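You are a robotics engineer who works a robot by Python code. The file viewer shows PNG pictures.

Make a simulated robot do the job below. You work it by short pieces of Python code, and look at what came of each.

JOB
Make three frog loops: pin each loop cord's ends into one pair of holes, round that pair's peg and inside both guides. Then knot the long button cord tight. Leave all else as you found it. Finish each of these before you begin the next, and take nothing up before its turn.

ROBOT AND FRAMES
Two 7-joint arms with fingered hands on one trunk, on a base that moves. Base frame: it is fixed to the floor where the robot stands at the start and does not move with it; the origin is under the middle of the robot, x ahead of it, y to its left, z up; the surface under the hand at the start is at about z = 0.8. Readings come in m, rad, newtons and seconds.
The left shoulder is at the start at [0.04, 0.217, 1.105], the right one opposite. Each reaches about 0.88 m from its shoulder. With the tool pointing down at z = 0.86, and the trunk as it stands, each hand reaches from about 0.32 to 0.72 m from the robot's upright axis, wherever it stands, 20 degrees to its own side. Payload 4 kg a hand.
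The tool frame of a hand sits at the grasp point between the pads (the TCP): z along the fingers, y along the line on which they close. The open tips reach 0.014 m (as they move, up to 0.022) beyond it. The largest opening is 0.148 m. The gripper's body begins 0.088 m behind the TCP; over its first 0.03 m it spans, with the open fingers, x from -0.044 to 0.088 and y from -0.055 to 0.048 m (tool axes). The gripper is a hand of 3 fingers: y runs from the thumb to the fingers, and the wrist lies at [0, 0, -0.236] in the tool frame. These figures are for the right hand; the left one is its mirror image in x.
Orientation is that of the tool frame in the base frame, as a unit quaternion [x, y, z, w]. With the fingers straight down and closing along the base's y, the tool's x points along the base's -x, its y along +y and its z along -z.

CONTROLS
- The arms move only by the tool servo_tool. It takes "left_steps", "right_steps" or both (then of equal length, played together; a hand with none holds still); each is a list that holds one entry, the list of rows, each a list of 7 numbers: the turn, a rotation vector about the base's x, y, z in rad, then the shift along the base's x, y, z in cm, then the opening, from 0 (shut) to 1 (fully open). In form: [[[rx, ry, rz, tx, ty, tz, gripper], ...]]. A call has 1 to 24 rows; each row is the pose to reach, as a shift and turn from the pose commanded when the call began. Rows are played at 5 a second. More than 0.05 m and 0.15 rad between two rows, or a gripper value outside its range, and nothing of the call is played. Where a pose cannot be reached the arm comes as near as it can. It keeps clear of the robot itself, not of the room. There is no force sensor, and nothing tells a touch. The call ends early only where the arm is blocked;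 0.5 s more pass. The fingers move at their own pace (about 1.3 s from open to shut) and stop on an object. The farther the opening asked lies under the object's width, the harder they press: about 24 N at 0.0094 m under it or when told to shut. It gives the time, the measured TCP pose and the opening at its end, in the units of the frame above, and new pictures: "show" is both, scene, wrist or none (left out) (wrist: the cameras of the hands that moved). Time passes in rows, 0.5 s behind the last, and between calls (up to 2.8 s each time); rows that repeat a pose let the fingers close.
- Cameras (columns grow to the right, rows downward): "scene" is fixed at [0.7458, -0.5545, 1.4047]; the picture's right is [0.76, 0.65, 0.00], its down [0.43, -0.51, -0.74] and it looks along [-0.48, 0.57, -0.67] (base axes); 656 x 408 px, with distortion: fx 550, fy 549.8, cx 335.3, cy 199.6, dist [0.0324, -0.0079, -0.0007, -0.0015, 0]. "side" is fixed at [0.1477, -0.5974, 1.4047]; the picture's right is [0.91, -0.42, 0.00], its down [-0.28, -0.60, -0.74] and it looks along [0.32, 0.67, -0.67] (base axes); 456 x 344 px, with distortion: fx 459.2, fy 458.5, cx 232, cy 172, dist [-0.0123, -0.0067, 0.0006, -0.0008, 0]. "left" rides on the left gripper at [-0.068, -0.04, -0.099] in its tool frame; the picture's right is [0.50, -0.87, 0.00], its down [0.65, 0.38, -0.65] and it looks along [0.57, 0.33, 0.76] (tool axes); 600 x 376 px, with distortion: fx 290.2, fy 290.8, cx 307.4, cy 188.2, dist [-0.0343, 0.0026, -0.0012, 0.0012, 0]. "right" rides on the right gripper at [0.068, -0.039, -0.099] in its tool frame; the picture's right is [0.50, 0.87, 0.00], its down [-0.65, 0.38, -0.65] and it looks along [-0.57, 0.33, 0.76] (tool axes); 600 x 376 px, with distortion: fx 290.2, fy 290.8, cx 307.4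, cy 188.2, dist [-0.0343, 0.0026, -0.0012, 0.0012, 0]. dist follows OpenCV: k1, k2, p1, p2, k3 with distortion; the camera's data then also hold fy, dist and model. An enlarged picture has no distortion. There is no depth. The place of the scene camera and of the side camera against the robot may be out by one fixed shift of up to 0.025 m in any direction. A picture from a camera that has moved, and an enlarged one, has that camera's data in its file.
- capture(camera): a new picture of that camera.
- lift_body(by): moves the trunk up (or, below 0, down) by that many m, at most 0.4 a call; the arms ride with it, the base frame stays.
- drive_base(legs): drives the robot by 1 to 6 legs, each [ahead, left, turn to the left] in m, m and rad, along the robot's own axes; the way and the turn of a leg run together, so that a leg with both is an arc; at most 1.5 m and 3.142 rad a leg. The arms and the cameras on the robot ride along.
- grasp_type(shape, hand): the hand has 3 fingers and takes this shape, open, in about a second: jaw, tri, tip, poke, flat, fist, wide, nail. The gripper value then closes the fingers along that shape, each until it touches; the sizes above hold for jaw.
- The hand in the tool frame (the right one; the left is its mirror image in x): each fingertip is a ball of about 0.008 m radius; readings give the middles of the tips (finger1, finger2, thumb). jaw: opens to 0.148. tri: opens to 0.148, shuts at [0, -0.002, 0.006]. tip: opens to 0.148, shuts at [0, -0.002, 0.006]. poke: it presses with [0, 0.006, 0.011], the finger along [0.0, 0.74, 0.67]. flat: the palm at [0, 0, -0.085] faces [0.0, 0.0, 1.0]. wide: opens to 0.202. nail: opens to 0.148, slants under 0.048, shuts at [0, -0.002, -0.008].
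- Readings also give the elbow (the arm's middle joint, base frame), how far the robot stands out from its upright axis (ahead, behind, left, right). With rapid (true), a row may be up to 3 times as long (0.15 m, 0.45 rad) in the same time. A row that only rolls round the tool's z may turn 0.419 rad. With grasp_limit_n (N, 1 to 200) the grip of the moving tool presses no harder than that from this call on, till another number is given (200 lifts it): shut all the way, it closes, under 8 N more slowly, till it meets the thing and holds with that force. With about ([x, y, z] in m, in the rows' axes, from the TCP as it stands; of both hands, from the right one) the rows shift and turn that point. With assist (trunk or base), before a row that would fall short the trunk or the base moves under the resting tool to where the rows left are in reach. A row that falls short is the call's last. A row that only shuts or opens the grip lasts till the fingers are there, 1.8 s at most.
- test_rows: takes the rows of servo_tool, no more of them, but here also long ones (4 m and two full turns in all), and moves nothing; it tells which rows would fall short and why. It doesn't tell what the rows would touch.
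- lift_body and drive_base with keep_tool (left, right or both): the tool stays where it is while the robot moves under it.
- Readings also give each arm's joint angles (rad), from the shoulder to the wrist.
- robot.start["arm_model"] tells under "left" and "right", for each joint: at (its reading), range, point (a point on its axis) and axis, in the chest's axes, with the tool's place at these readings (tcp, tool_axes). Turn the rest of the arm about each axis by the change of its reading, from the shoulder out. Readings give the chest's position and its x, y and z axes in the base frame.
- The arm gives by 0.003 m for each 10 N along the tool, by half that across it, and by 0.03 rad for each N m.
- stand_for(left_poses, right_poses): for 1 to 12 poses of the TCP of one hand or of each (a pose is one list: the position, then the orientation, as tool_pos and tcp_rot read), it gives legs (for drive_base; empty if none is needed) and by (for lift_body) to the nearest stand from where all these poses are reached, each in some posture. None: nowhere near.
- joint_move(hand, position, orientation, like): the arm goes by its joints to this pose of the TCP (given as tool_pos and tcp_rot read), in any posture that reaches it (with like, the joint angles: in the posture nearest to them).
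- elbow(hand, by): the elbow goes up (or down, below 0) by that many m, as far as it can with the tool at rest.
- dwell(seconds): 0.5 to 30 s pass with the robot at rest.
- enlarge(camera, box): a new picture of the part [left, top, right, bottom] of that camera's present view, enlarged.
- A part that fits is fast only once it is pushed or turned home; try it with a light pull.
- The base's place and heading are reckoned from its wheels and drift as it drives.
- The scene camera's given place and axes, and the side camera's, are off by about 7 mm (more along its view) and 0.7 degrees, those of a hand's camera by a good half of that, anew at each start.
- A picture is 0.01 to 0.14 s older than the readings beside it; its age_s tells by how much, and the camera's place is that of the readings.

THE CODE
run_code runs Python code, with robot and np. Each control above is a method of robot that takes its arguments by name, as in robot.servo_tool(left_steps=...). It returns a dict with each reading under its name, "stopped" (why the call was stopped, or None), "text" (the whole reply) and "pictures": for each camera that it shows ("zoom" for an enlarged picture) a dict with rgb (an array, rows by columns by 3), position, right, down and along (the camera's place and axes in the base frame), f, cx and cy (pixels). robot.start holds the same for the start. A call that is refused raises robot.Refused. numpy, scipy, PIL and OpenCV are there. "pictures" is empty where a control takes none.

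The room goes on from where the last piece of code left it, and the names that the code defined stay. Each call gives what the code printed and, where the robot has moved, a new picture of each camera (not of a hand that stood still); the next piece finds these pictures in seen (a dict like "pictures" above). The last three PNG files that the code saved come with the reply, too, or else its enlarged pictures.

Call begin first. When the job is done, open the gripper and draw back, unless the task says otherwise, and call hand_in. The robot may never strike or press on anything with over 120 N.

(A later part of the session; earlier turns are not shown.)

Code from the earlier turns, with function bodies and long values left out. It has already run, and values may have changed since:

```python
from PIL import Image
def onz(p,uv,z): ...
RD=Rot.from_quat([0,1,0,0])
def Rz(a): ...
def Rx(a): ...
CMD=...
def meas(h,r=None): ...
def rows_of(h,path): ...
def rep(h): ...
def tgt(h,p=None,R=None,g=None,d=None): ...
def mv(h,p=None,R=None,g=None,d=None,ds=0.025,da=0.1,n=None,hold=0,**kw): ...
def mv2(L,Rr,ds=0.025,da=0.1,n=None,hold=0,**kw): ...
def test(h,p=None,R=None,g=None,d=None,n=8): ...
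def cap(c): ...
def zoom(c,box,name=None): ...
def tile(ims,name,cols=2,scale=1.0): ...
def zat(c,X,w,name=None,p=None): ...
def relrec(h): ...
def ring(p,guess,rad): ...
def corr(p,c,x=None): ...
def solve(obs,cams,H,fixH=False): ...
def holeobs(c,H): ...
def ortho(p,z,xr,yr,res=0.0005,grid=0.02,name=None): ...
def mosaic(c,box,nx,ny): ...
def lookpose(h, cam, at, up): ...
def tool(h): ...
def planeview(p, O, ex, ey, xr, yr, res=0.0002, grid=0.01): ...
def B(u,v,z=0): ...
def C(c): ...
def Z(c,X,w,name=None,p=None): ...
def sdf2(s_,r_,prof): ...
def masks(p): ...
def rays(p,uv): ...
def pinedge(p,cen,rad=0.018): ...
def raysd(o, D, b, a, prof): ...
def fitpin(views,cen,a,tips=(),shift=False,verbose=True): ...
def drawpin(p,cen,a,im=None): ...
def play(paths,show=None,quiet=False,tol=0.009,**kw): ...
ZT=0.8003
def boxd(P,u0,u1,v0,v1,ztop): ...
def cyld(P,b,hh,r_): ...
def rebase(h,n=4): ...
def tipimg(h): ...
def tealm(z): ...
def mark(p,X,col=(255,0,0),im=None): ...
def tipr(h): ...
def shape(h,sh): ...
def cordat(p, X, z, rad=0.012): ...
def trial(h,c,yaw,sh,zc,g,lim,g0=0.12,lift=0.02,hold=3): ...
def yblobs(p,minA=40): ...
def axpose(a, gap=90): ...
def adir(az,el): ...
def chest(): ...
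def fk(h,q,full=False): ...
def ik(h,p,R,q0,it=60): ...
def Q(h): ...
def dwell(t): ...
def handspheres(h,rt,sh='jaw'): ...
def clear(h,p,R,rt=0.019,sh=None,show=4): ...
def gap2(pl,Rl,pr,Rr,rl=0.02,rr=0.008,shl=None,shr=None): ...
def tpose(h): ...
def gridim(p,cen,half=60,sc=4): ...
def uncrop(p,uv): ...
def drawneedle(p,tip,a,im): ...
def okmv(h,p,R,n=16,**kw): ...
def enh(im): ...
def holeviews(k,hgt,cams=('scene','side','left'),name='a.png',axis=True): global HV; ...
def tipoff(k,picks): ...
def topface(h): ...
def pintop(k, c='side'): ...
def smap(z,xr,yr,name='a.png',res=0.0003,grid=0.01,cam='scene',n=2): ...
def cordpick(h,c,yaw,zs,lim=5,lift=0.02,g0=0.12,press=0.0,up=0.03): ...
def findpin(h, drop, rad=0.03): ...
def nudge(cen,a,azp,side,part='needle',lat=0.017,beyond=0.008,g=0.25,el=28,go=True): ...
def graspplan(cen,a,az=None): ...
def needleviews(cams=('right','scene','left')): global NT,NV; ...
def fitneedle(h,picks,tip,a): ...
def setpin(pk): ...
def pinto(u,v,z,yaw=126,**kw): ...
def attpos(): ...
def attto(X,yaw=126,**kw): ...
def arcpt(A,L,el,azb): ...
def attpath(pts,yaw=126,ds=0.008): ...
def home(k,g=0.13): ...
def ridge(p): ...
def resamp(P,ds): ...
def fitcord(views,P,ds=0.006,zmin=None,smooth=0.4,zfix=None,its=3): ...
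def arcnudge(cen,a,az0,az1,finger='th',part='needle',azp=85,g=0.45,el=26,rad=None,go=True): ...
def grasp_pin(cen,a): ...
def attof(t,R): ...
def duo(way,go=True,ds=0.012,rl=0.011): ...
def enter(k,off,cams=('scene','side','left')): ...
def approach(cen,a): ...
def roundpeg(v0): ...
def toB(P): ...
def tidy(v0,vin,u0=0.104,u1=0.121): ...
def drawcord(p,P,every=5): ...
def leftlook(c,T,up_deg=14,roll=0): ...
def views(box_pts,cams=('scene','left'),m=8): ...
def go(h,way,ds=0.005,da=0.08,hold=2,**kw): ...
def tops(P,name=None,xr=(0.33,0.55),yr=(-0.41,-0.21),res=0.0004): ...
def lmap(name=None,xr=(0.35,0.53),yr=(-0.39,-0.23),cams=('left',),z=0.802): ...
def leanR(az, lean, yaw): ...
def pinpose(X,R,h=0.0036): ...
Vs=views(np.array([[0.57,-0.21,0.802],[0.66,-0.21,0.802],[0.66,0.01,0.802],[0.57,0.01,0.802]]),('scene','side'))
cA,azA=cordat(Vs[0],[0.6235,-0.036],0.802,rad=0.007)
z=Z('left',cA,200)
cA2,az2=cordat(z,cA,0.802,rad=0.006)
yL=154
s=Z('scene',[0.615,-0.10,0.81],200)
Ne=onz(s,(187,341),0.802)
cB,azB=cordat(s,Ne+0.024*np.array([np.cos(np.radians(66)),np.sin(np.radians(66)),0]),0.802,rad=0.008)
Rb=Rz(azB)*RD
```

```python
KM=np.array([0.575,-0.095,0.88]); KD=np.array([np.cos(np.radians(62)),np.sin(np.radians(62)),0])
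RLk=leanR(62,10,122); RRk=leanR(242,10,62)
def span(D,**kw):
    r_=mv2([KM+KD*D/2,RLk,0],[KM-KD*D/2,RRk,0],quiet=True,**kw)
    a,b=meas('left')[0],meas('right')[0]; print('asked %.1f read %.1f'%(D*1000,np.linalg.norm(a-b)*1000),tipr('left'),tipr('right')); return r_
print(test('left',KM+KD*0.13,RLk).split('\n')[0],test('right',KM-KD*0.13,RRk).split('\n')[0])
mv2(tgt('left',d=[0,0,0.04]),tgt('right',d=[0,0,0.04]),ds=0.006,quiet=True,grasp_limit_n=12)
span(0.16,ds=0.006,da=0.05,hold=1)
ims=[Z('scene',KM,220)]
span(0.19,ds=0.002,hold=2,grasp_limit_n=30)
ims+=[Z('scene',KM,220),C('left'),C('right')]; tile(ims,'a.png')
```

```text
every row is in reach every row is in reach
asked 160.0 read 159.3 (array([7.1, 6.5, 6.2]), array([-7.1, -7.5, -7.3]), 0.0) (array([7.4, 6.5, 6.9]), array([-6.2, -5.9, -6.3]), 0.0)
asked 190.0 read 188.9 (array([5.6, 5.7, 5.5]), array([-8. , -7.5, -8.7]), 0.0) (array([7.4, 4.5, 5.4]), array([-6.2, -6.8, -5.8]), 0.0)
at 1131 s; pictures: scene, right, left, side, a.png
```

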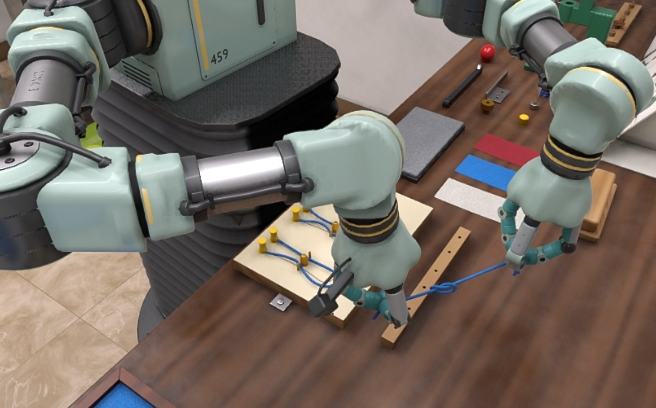

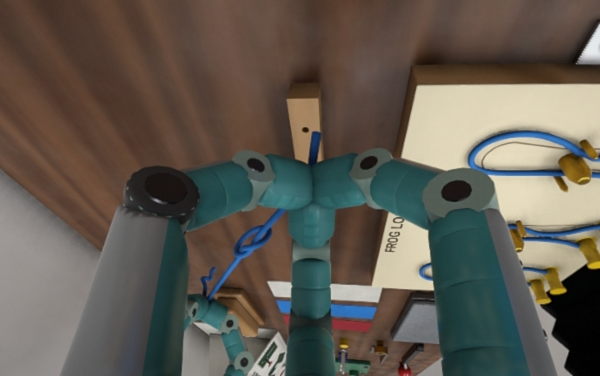

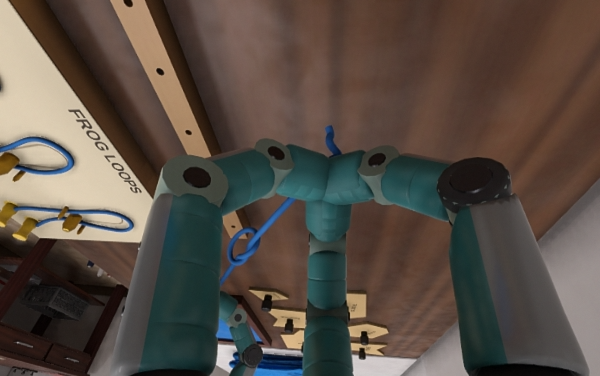

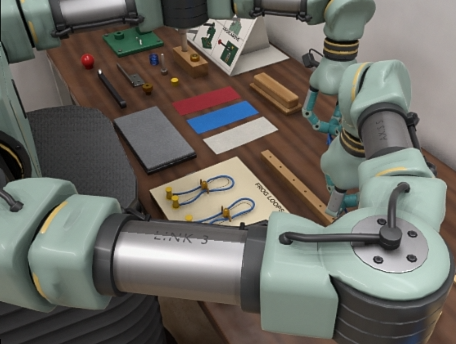

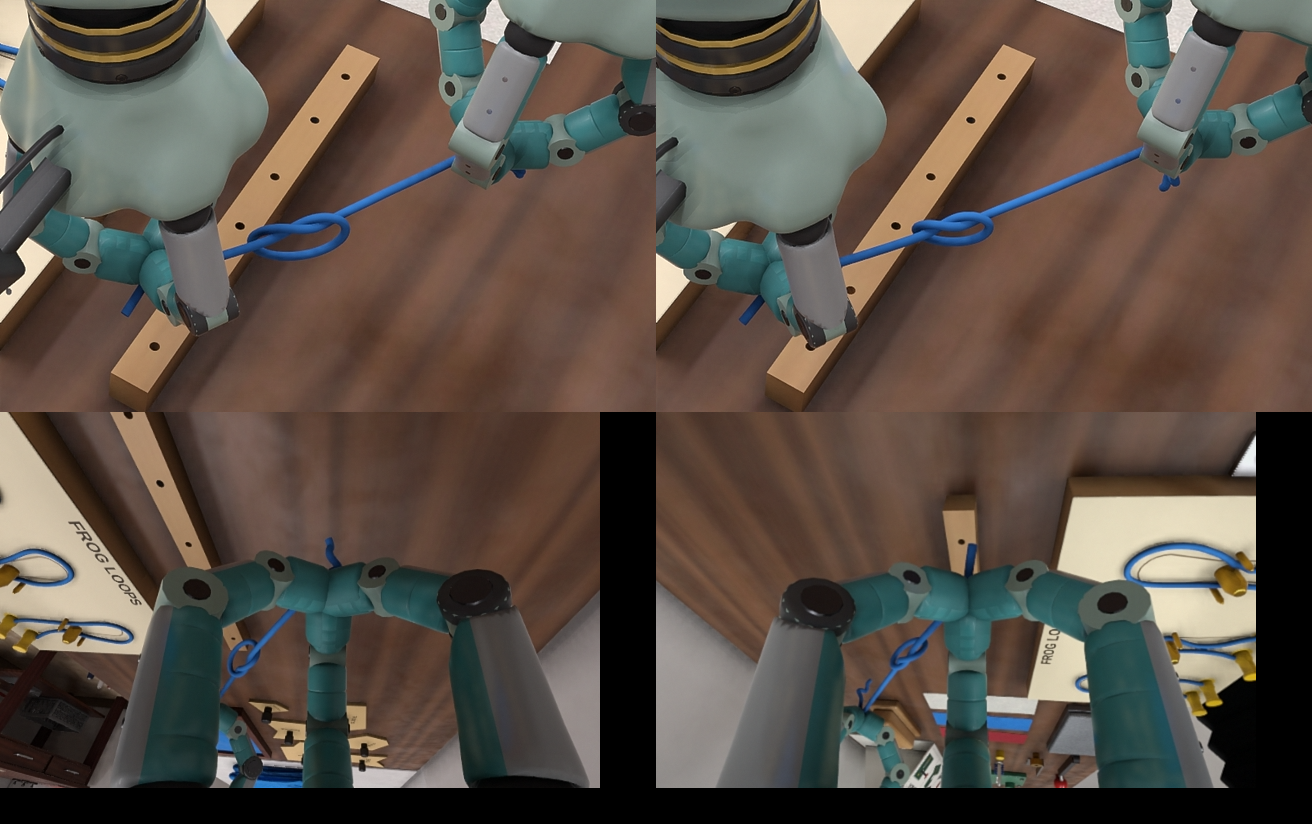

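```python
ims=[]
for D in (0.21,0.222,0.230,0.236):
    span(D,ds=0.001,hold=2); ims.append(Z('scene',KM,115))
tile(ims,'a.png')
```

```text
asked 210.0 read 210.8 (array([5.6, 5.7, 5.5]), array([-8. , -7.5, -8.7]), 0.0) (array([7.4, 4.5, 5.4]), array([-6.2, -6.8, -5.8]), 0.0)
asked 222.0 read 221.0 (array([5.6, 5.7, 5.5]), array([-8. , -7.5, -8.7]), 0.0) (array([7.4, 4.5, 5.4]), array([-6.2, -6.8, -5.8]), 0.0)
asked 230.0 read 231.0 (array([5.6, 5.7, 5.5]), array([-8. , -7.5, -8.7]), 0.0) (array([7.4, 4.5, 5.4]), array([-6.2, -6.8, -5.8]), 0.0)
asked 236.0 read 235.7 (array([6.3, 5.7, 5.5]), array([-6.7, -7.5, -8.7]), 0.0) (array([7.4, 4.5, 5.4]), array([-6.2, -6.8, -5.8]), 0.0)
at 1138 s; pictures: scene, right, left, side, a.png
```

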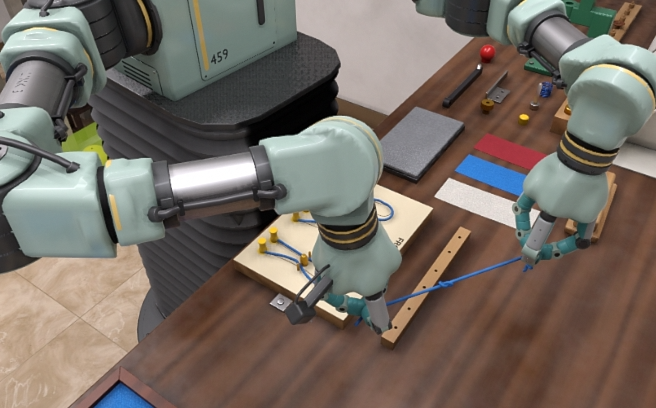

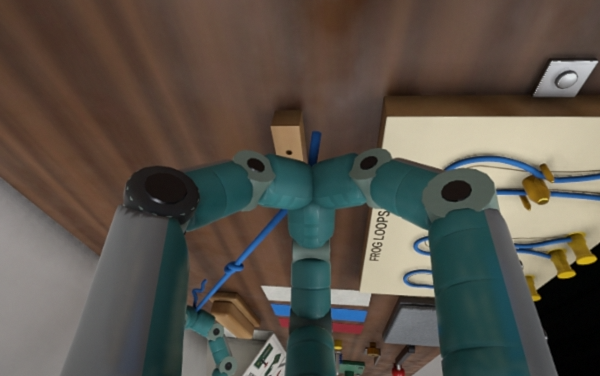

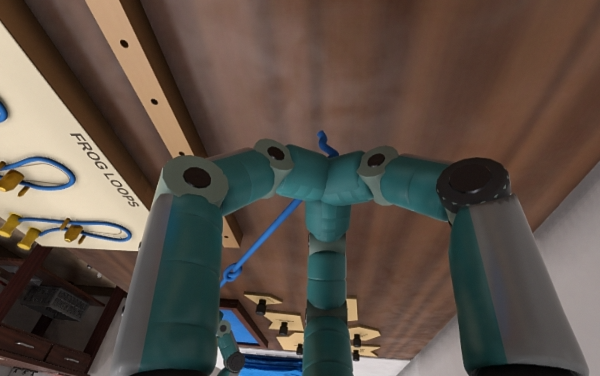

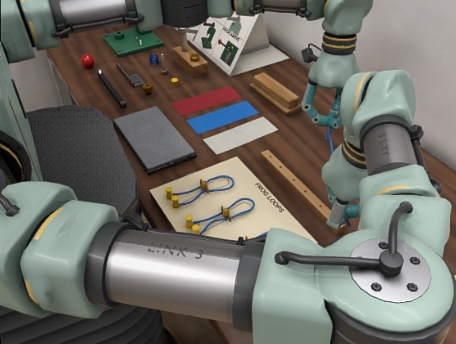

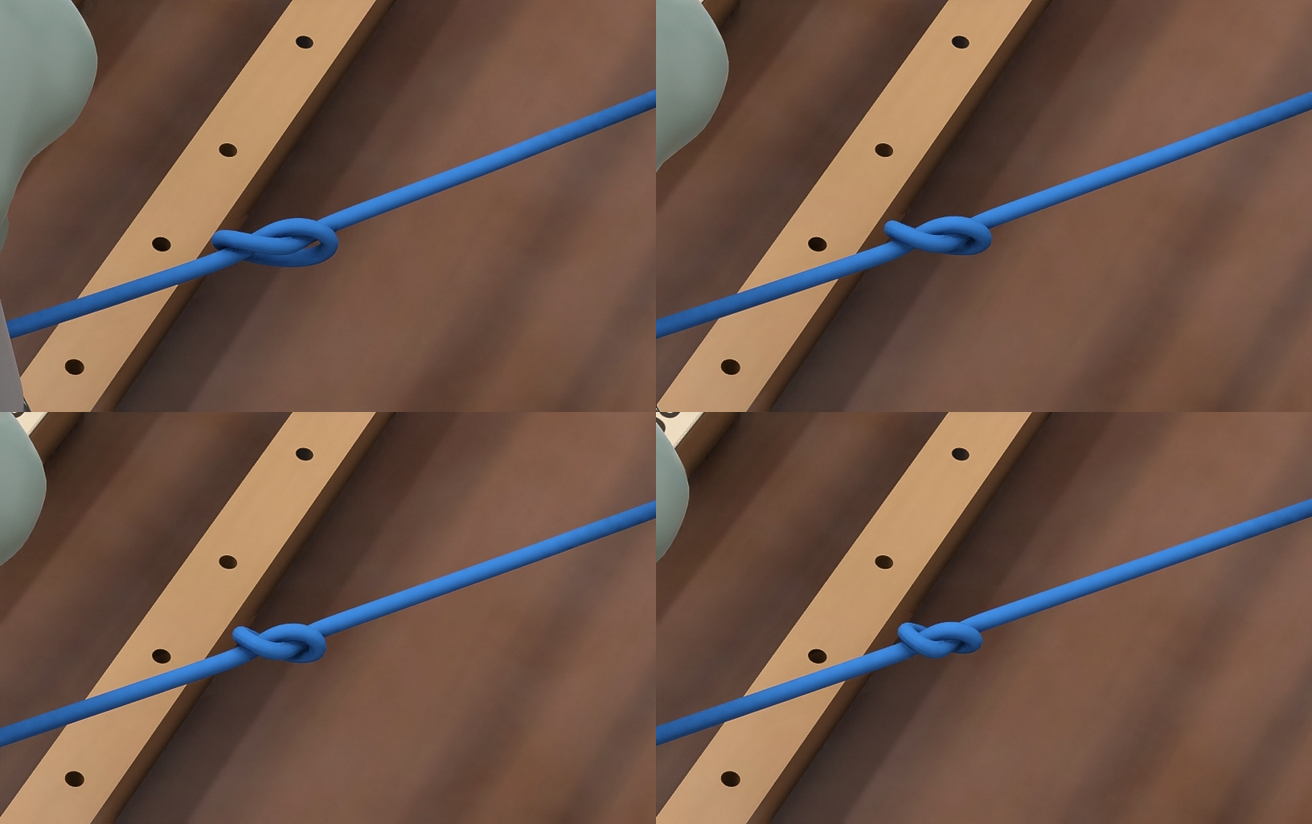

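```python
ims=[];hs=[]
for D in (0.239,0.242,0.245,0.248):
    span(D,ds=0.0007,hold=3); ims.append(Z('scene',KM,109)['rgb'][130:330,130:430]); hs+=[C('left')['rgb'][100:300,180:480],C('right')['rgb'][100:300,180:480]]
tile(ims+hs[0::2]+hs[1::2],'a.png',cols=4)
```

```text
asked 239.0 read 237.6 (array([6.3, 5.7, 5.5]), array([-6.7, -7.5, -8.7]), 0.0) (array([7.4, 4.5, 5.4]), array([-6.2, -6.8, -5.8]), 0.0)
asked 242.0 read 239.9 (array([6.3, 6. , 3.8]), array([-6.7, -6.8, -8.2]), 0.0) (array([7.4, 4.5, 5.4]), array([-6.2, -6.8, -5.8]), 0.0)
asked 245.0 read 241.2 (array([6.3, 6. , 3.8]), array([-6.7, -6.8, -8.2]), 0.0) (array([7.5, 2.9, 5.5]), array([-6.2, -7.4, -7.6]), 0.0)
asked 248.0 read 243.3 (array([6.3, 6. , 3.8]), array([-6.7, -6.8, -8.2]), 0.0) (array([7.5, 2.9, 5.5]), array([-6.2, -7.4, -7.6]), 0.0)
at 1147 s; pictures: scene, side, a.png
```

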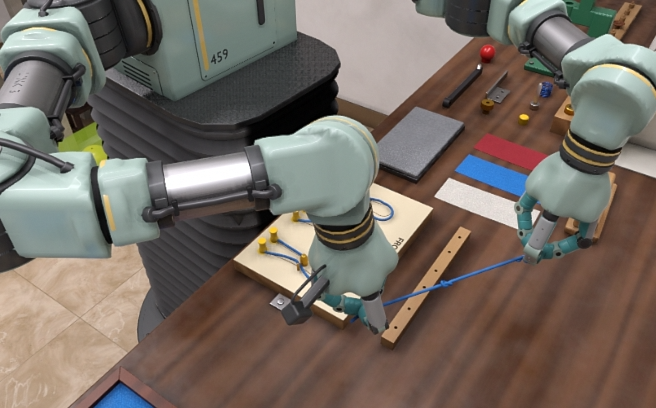

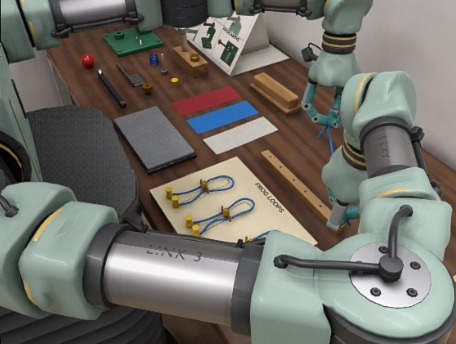

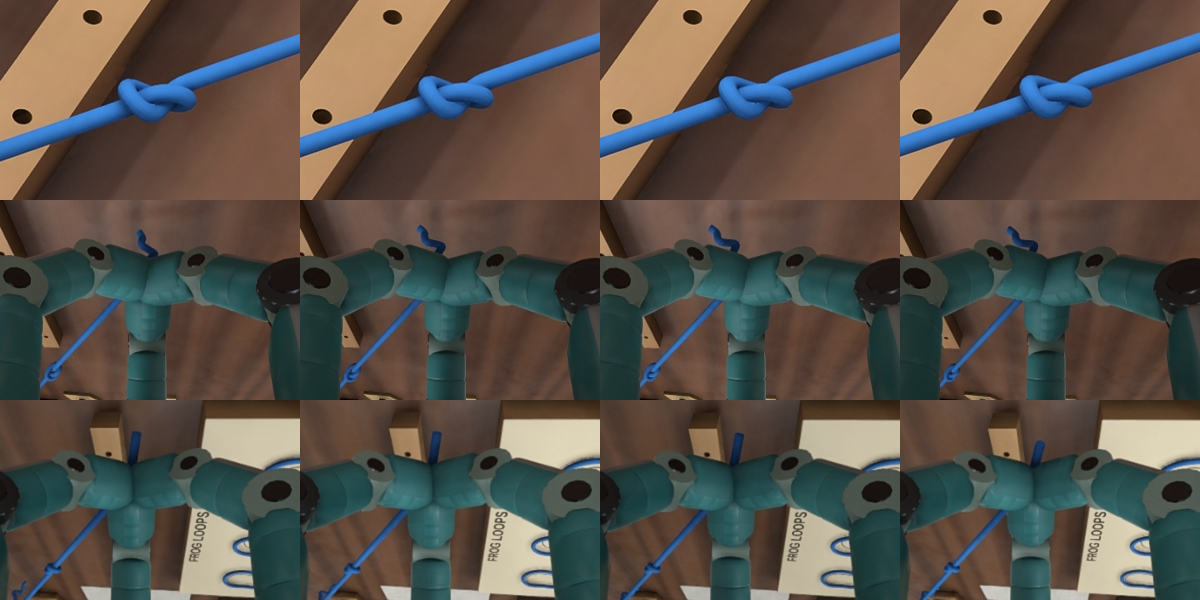

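```python
ims=[];hs=[]
def kshot():
    ims.append(Z('scene',KM,109)['rgb'][130:330,130:430]); hs.extend([C('left')['rgb'][100:300,180:480],C('right')['rgb'][100:300,180:480]])
span(0.251,ds=0.0007,hold=8); kshot()
span(0.243,ds=0.001,hold=3); kshot()
span(0.236,ds=0.001,hold=3); kshot()
span(0.230,ds=0.001,hold=8); kshot()
tile(ims+hs[0::2]+hs[1::2],'a.png',cols=4)
```

```text
asked 251.0 read 244.7 (array([6.3, 6. , 3.8]), array([-6.7, -6.8, -8.2]), 0.0) (array([7.5, 2.9, 5.5]), array([-6.2, -7.4, -7.6]), 0.0)
asked 243.0 read 242.4 (array([6.3, 6. , 3.8]), array([-6.7, -6.8, -8.2]), 0.0) (array([7.5, 2.9, 5.5]), array([-6.2, -7.4, -7.6]), 0.0)
asked 236.0 read 237.3 (array([6.3, 6. , 3.8]), array([-6.7, -6.8, -8.2]), 0.0) (array([7.5, 2.9, 5.5]), array([-6.2, -7.4, -7.6]), 0.0)
asked 230.0 read 231.0 (array([6.3, 6. , 3.8]), array([-6.7, -6.8, -8.2]), 0.0) (array([7.5, 2.9, 5.5]), array([-6.2, -7.4, -7.6]), 0.0)
at 1166 s; pictures: scene, right, left, side, a.png
```

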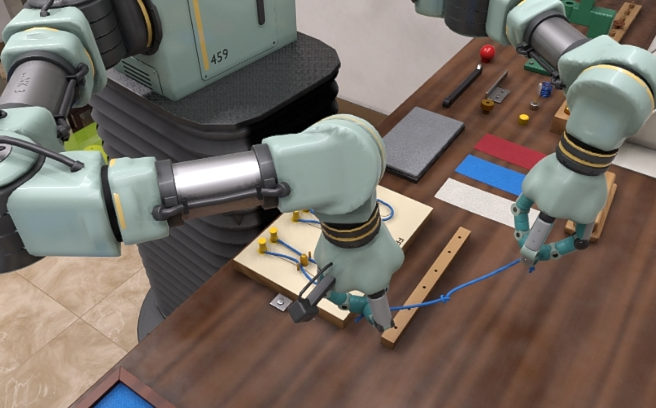

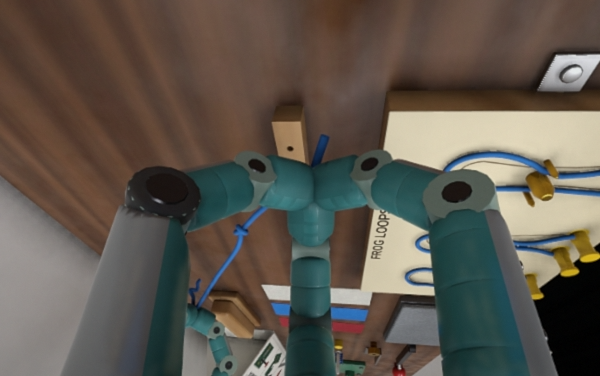

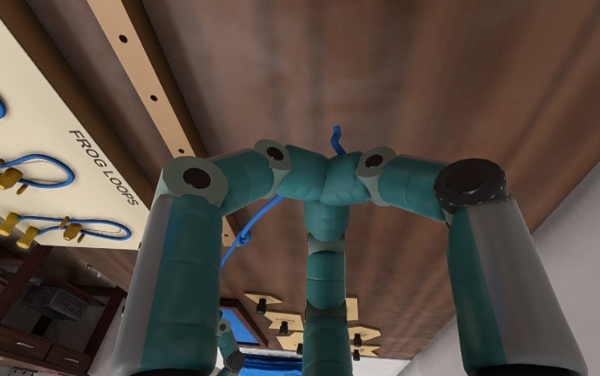

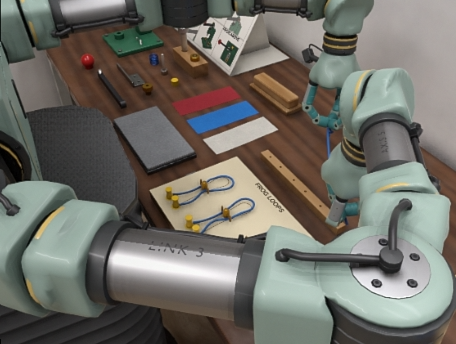

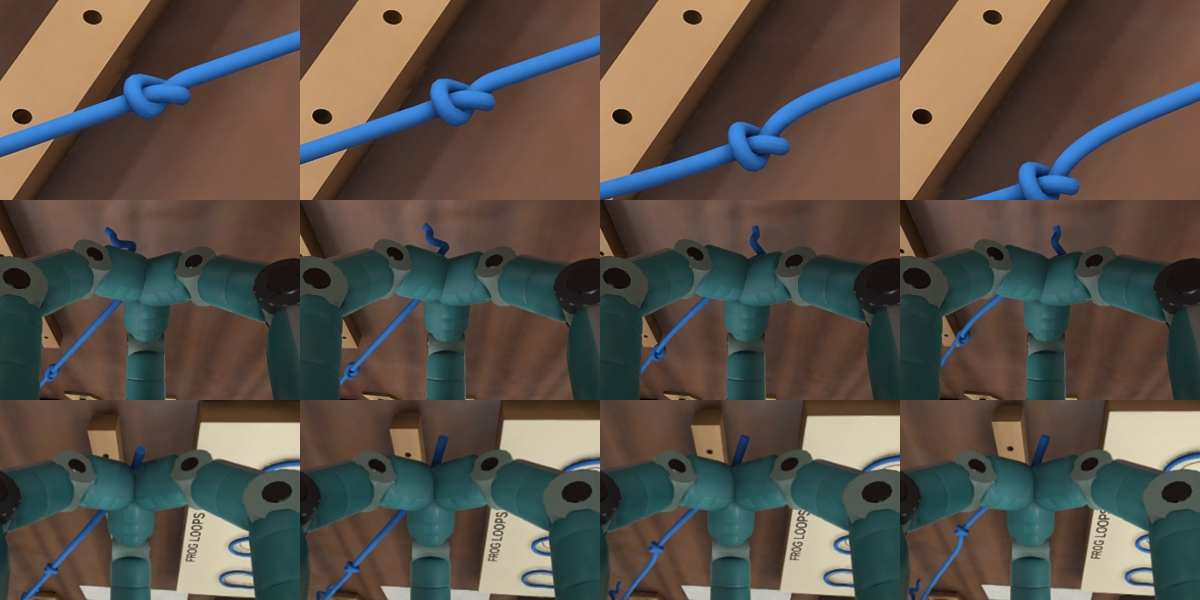

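```python
mv2([np.array([0.625,0.0,0.865]),Rz(150)*RD,0],[np.array([0.625,-0.228,0.865]),Rz(90)*RD,0],ds=0.006,da=0.05,quiet=True,grasp_limit_n=8)
mv2([np.array([0.625,0.0,0.814]),Rz(150)*RD,0],[np.array([0.625,-0.228,0.818]),Rz(90)*RD,0],ds=0.005,hold=1,quiet=True)
mv('left',g=0.15,hold=5,quiet=True)
ims=[Z('scene',[0.62,-0.03,0.81],150)]
mv('left',d=[0,0,0.03],ds=0.005,quiet=True)
ims+=[Z('scene',[0.62,-0.03,0.81],150),C('left')]; tile(ims,'a.png')
```

```text
at 1183 s; pictures: scene, right, left, side, a.png
```

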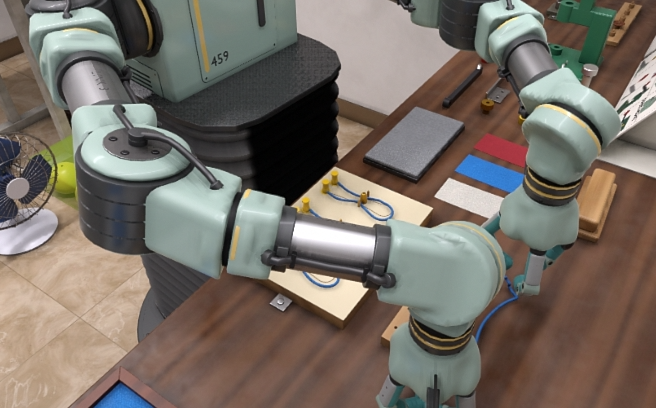

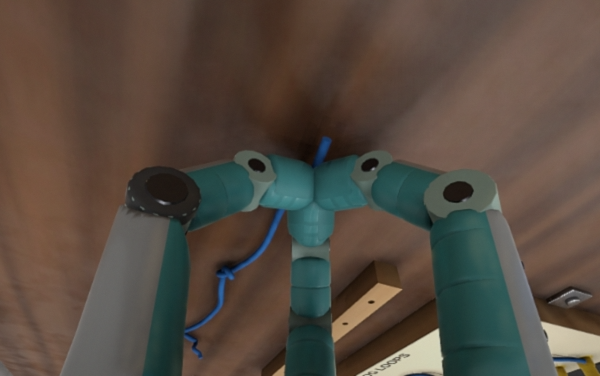

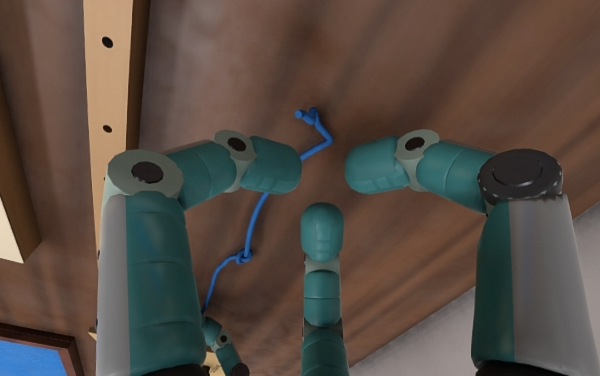

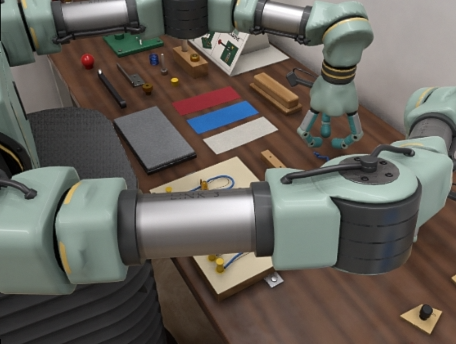

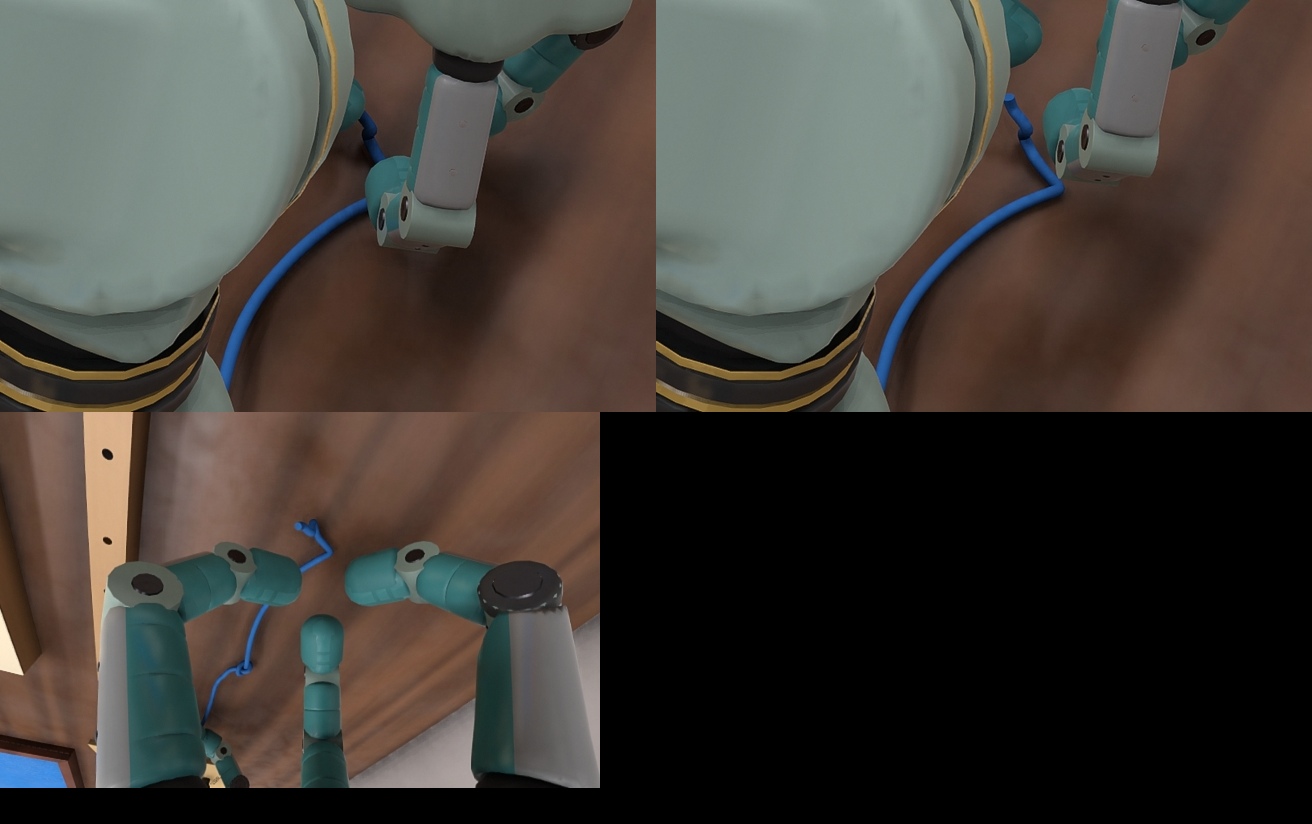

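```python
mv('left',d=[0,0,0.07],ds=0.015,quiet=True)
okmv('left',[0.45,0.12,1.02],Rx(-18)*Rz(120)*RD,g=1,quiet=True)
go('right',[([0.622,-0.27,0.83],75),([0.59,-0.295,0.83],40),([0.53,-0.295,0.83],10),([0.45,-0.29,0.825],0)],ds=0.008,da=0.08)
tile([Z('scene',[0.56,-0.2,0.81],260),C('right')],'a.png')
```

```text
right pos [ 0.4495 -0.2921  0.8225] err mm [-0.5 -2.1 -2.5] rot err deg [-0.1 -0.2 -0.3] w 0.0 t 1200.5
at 1202 s; pictures: scene, right, left, side, a.png
```

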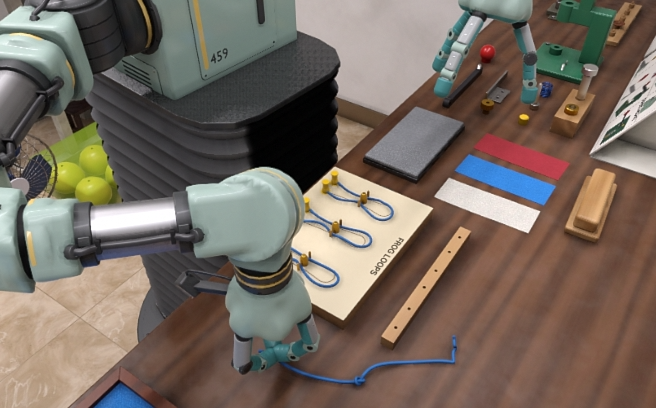

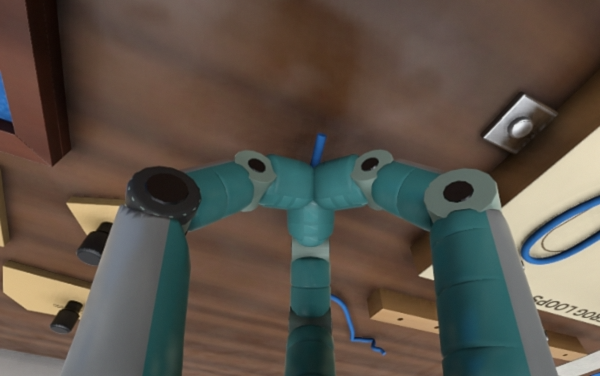

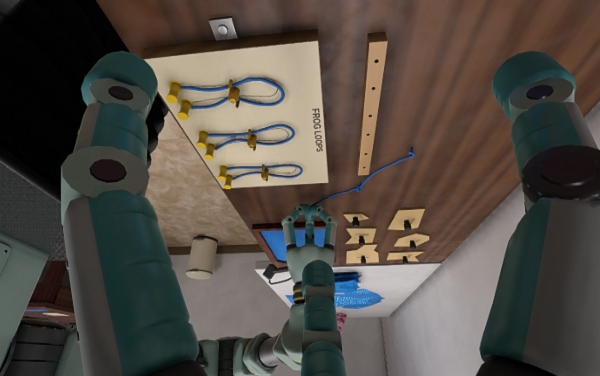

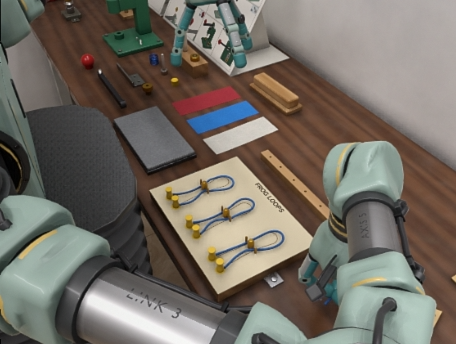

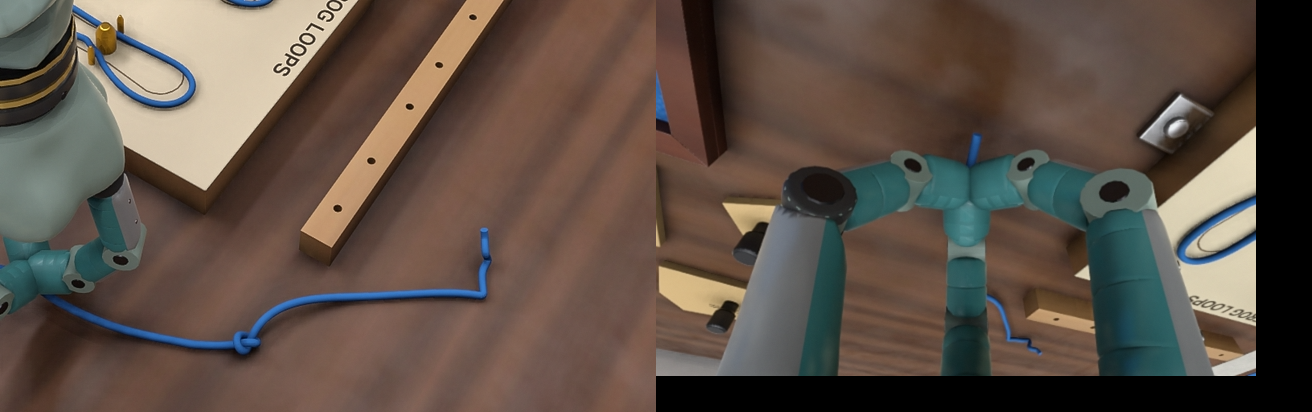

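```python
go('right',[([0.375,-0.292,0.822],0),([0.37,-0.292,0.812],0)],ds=0.006)
mv('right',g=0.15,hold=5,quiet=True)
mv('right',d=[0,0,0.03],ds=0.005,quiet=True); r0=C('right')
mv('right',d=[0,0,0.05],ds=0.012,quiet=True)
go('right',[([0.38,-0.42,1.0],40,0.6)],ds=0.025,da=0.12)
M=smap(0.802,(0.32,0.66),(-0.36,-0.14),'a.png',res=0.0004,grid=0.02); tile([r0,C('right')],'b.png')
```

```text
right pos [ 0.3704 -0.2917  0.8119] err mm [ 0.4  0.3 -0.1] rot err deg [-0.2 -0.2 -0.3] w 0.0 t 1207.2
right pos [ 0.3801 -0.4213  0.9977] err mm [ 0.1 -1.3 -2.3] rot err deg [ 0.1 -0.2 -0.3] w 0.0881 t 1214.6
at 1215 s; pictures: scene, right, side, a.png, b.png
```

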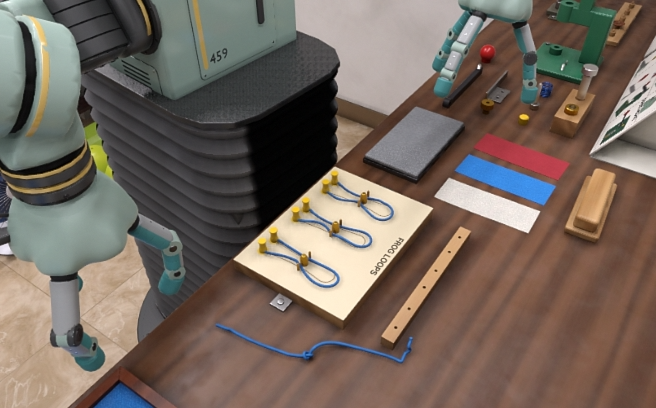

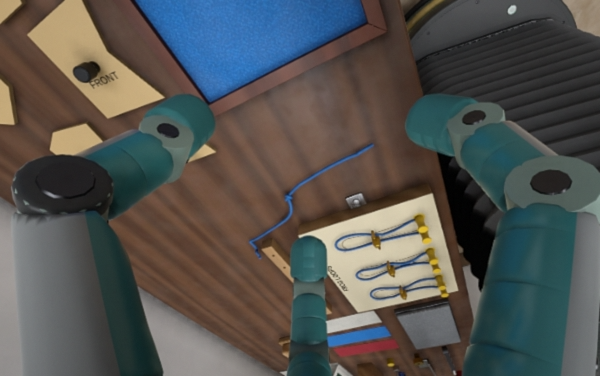

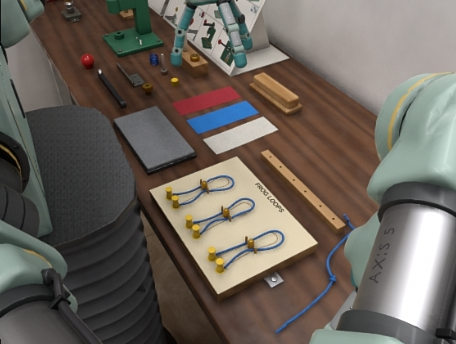

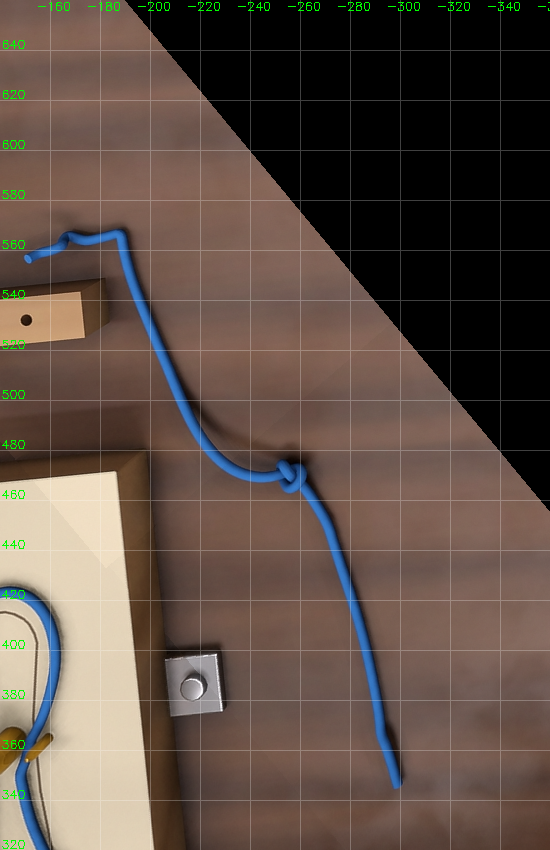

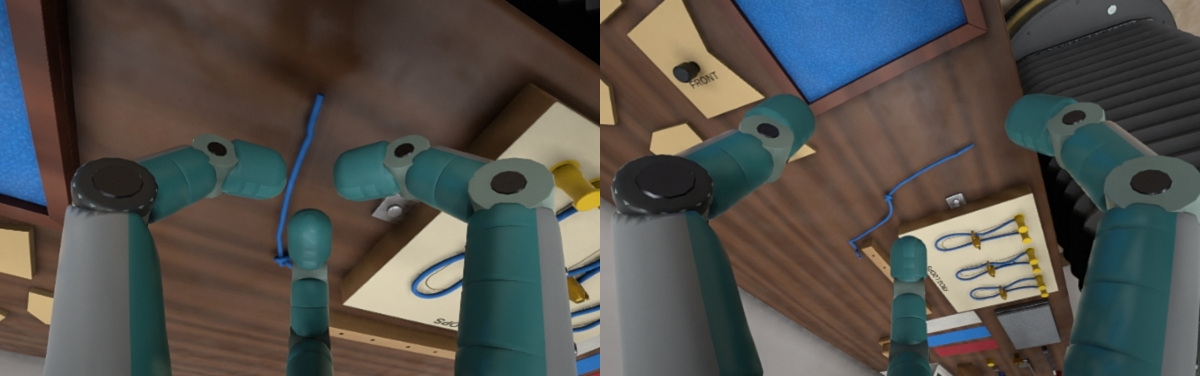

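```python
K=np.array([0.472,-0.259,0.806])
okmv('right',[0.47,-0.27,0.88],Rz(30)*RD,g=0.7,hold=2,quiet=True)
k1=Z('right',K,100); s1=Z('side',K,76)
dwell(20)
k2=Z('right',K,100)
okmv('right',[0.47,-0.27,0.88],Rz(150)*RD,g=0.7,hold=2,quiet=True,da=0.13)
k3=Z('right',K,100)
okmv('right',[0.40,-0.42,1.02],Rz(60)*RD,g=1,hold=2,quiet=True,da=0.12)
tile([k1,k2,k3,Z('scene',K,109)],'a.png')
Image.fromarray(ortho(k2,0.805,(0.452,0.492),(-0.279,-0.239),0.00008,0.005)).save('b.png')
```

```text
at 1245 s; pictures: scene, right, side, a.png, b.png
```

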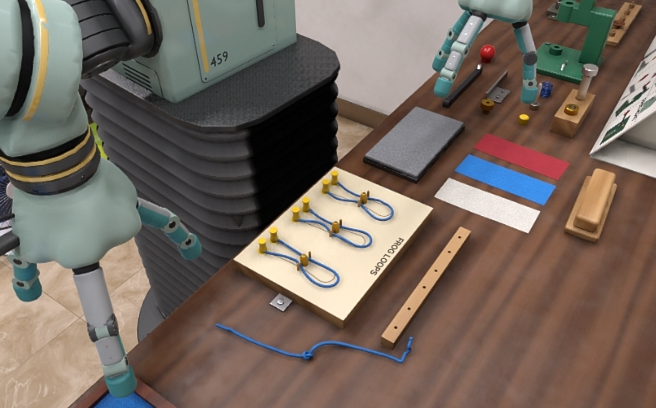

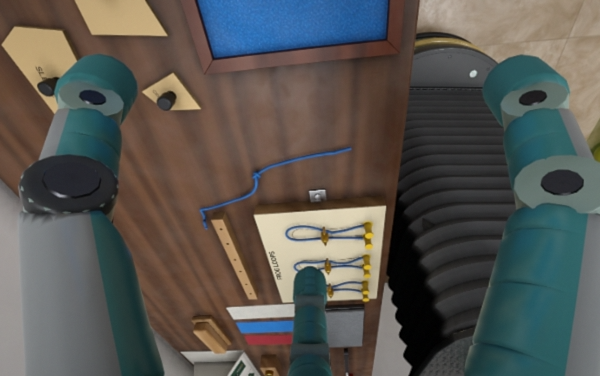

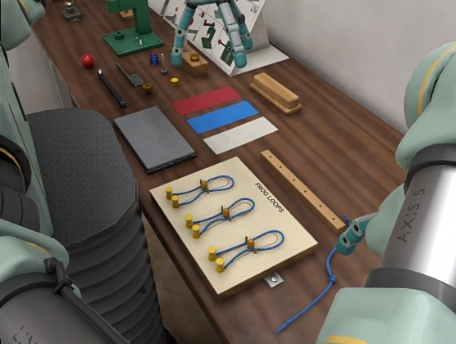

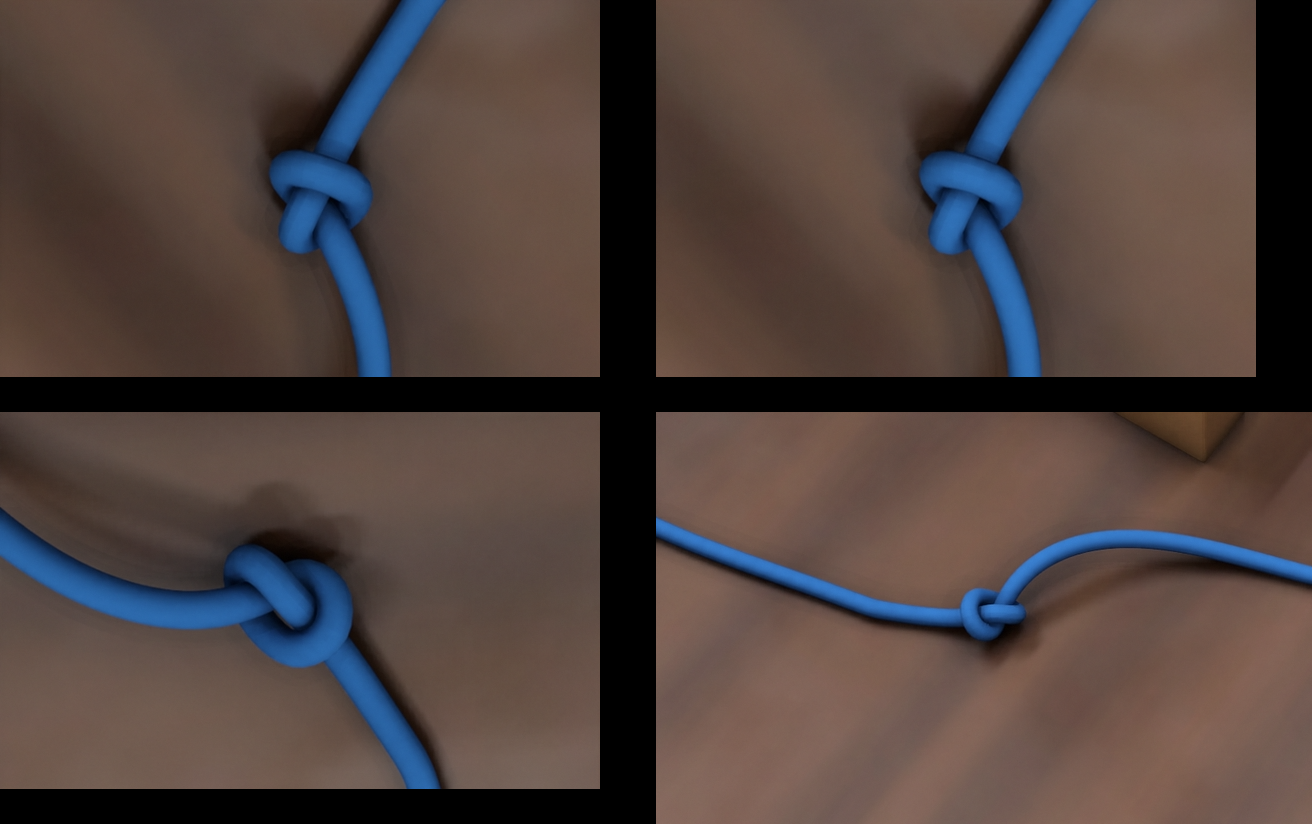

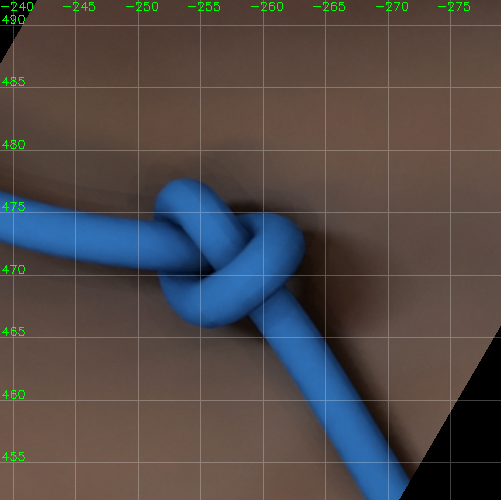

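```python
print([pintop(k,'scene') for k in range(6)],[pintop(k,'side') for k in range(6)])
st=robot.start['pictures']; print(list(st))
tile([st['scene']['rgb'],C('scene')['rgb'],st['side']['rgb'],C('side')['rgb']],'b.png')
tile([Z('scene',B(0.06,v,0.005),115) for v in (0.08,0,-0.08)]+[Z('side',B(0.06,0,0.005),170)],'a.png')
if 'right' in st: tile([st['right']['rgb'],C('right')['rgb']],'c.png')
```

```text
[21.1, 21.5, 21.3, 21.4, 21.0, 21.3] [21.4, 21.6, 21.8, 21.1, 21.5, 21.4]
['scene', 'right', 'left', 'side']
at 1245 s; pictures: b.png, a.png, c.png
```

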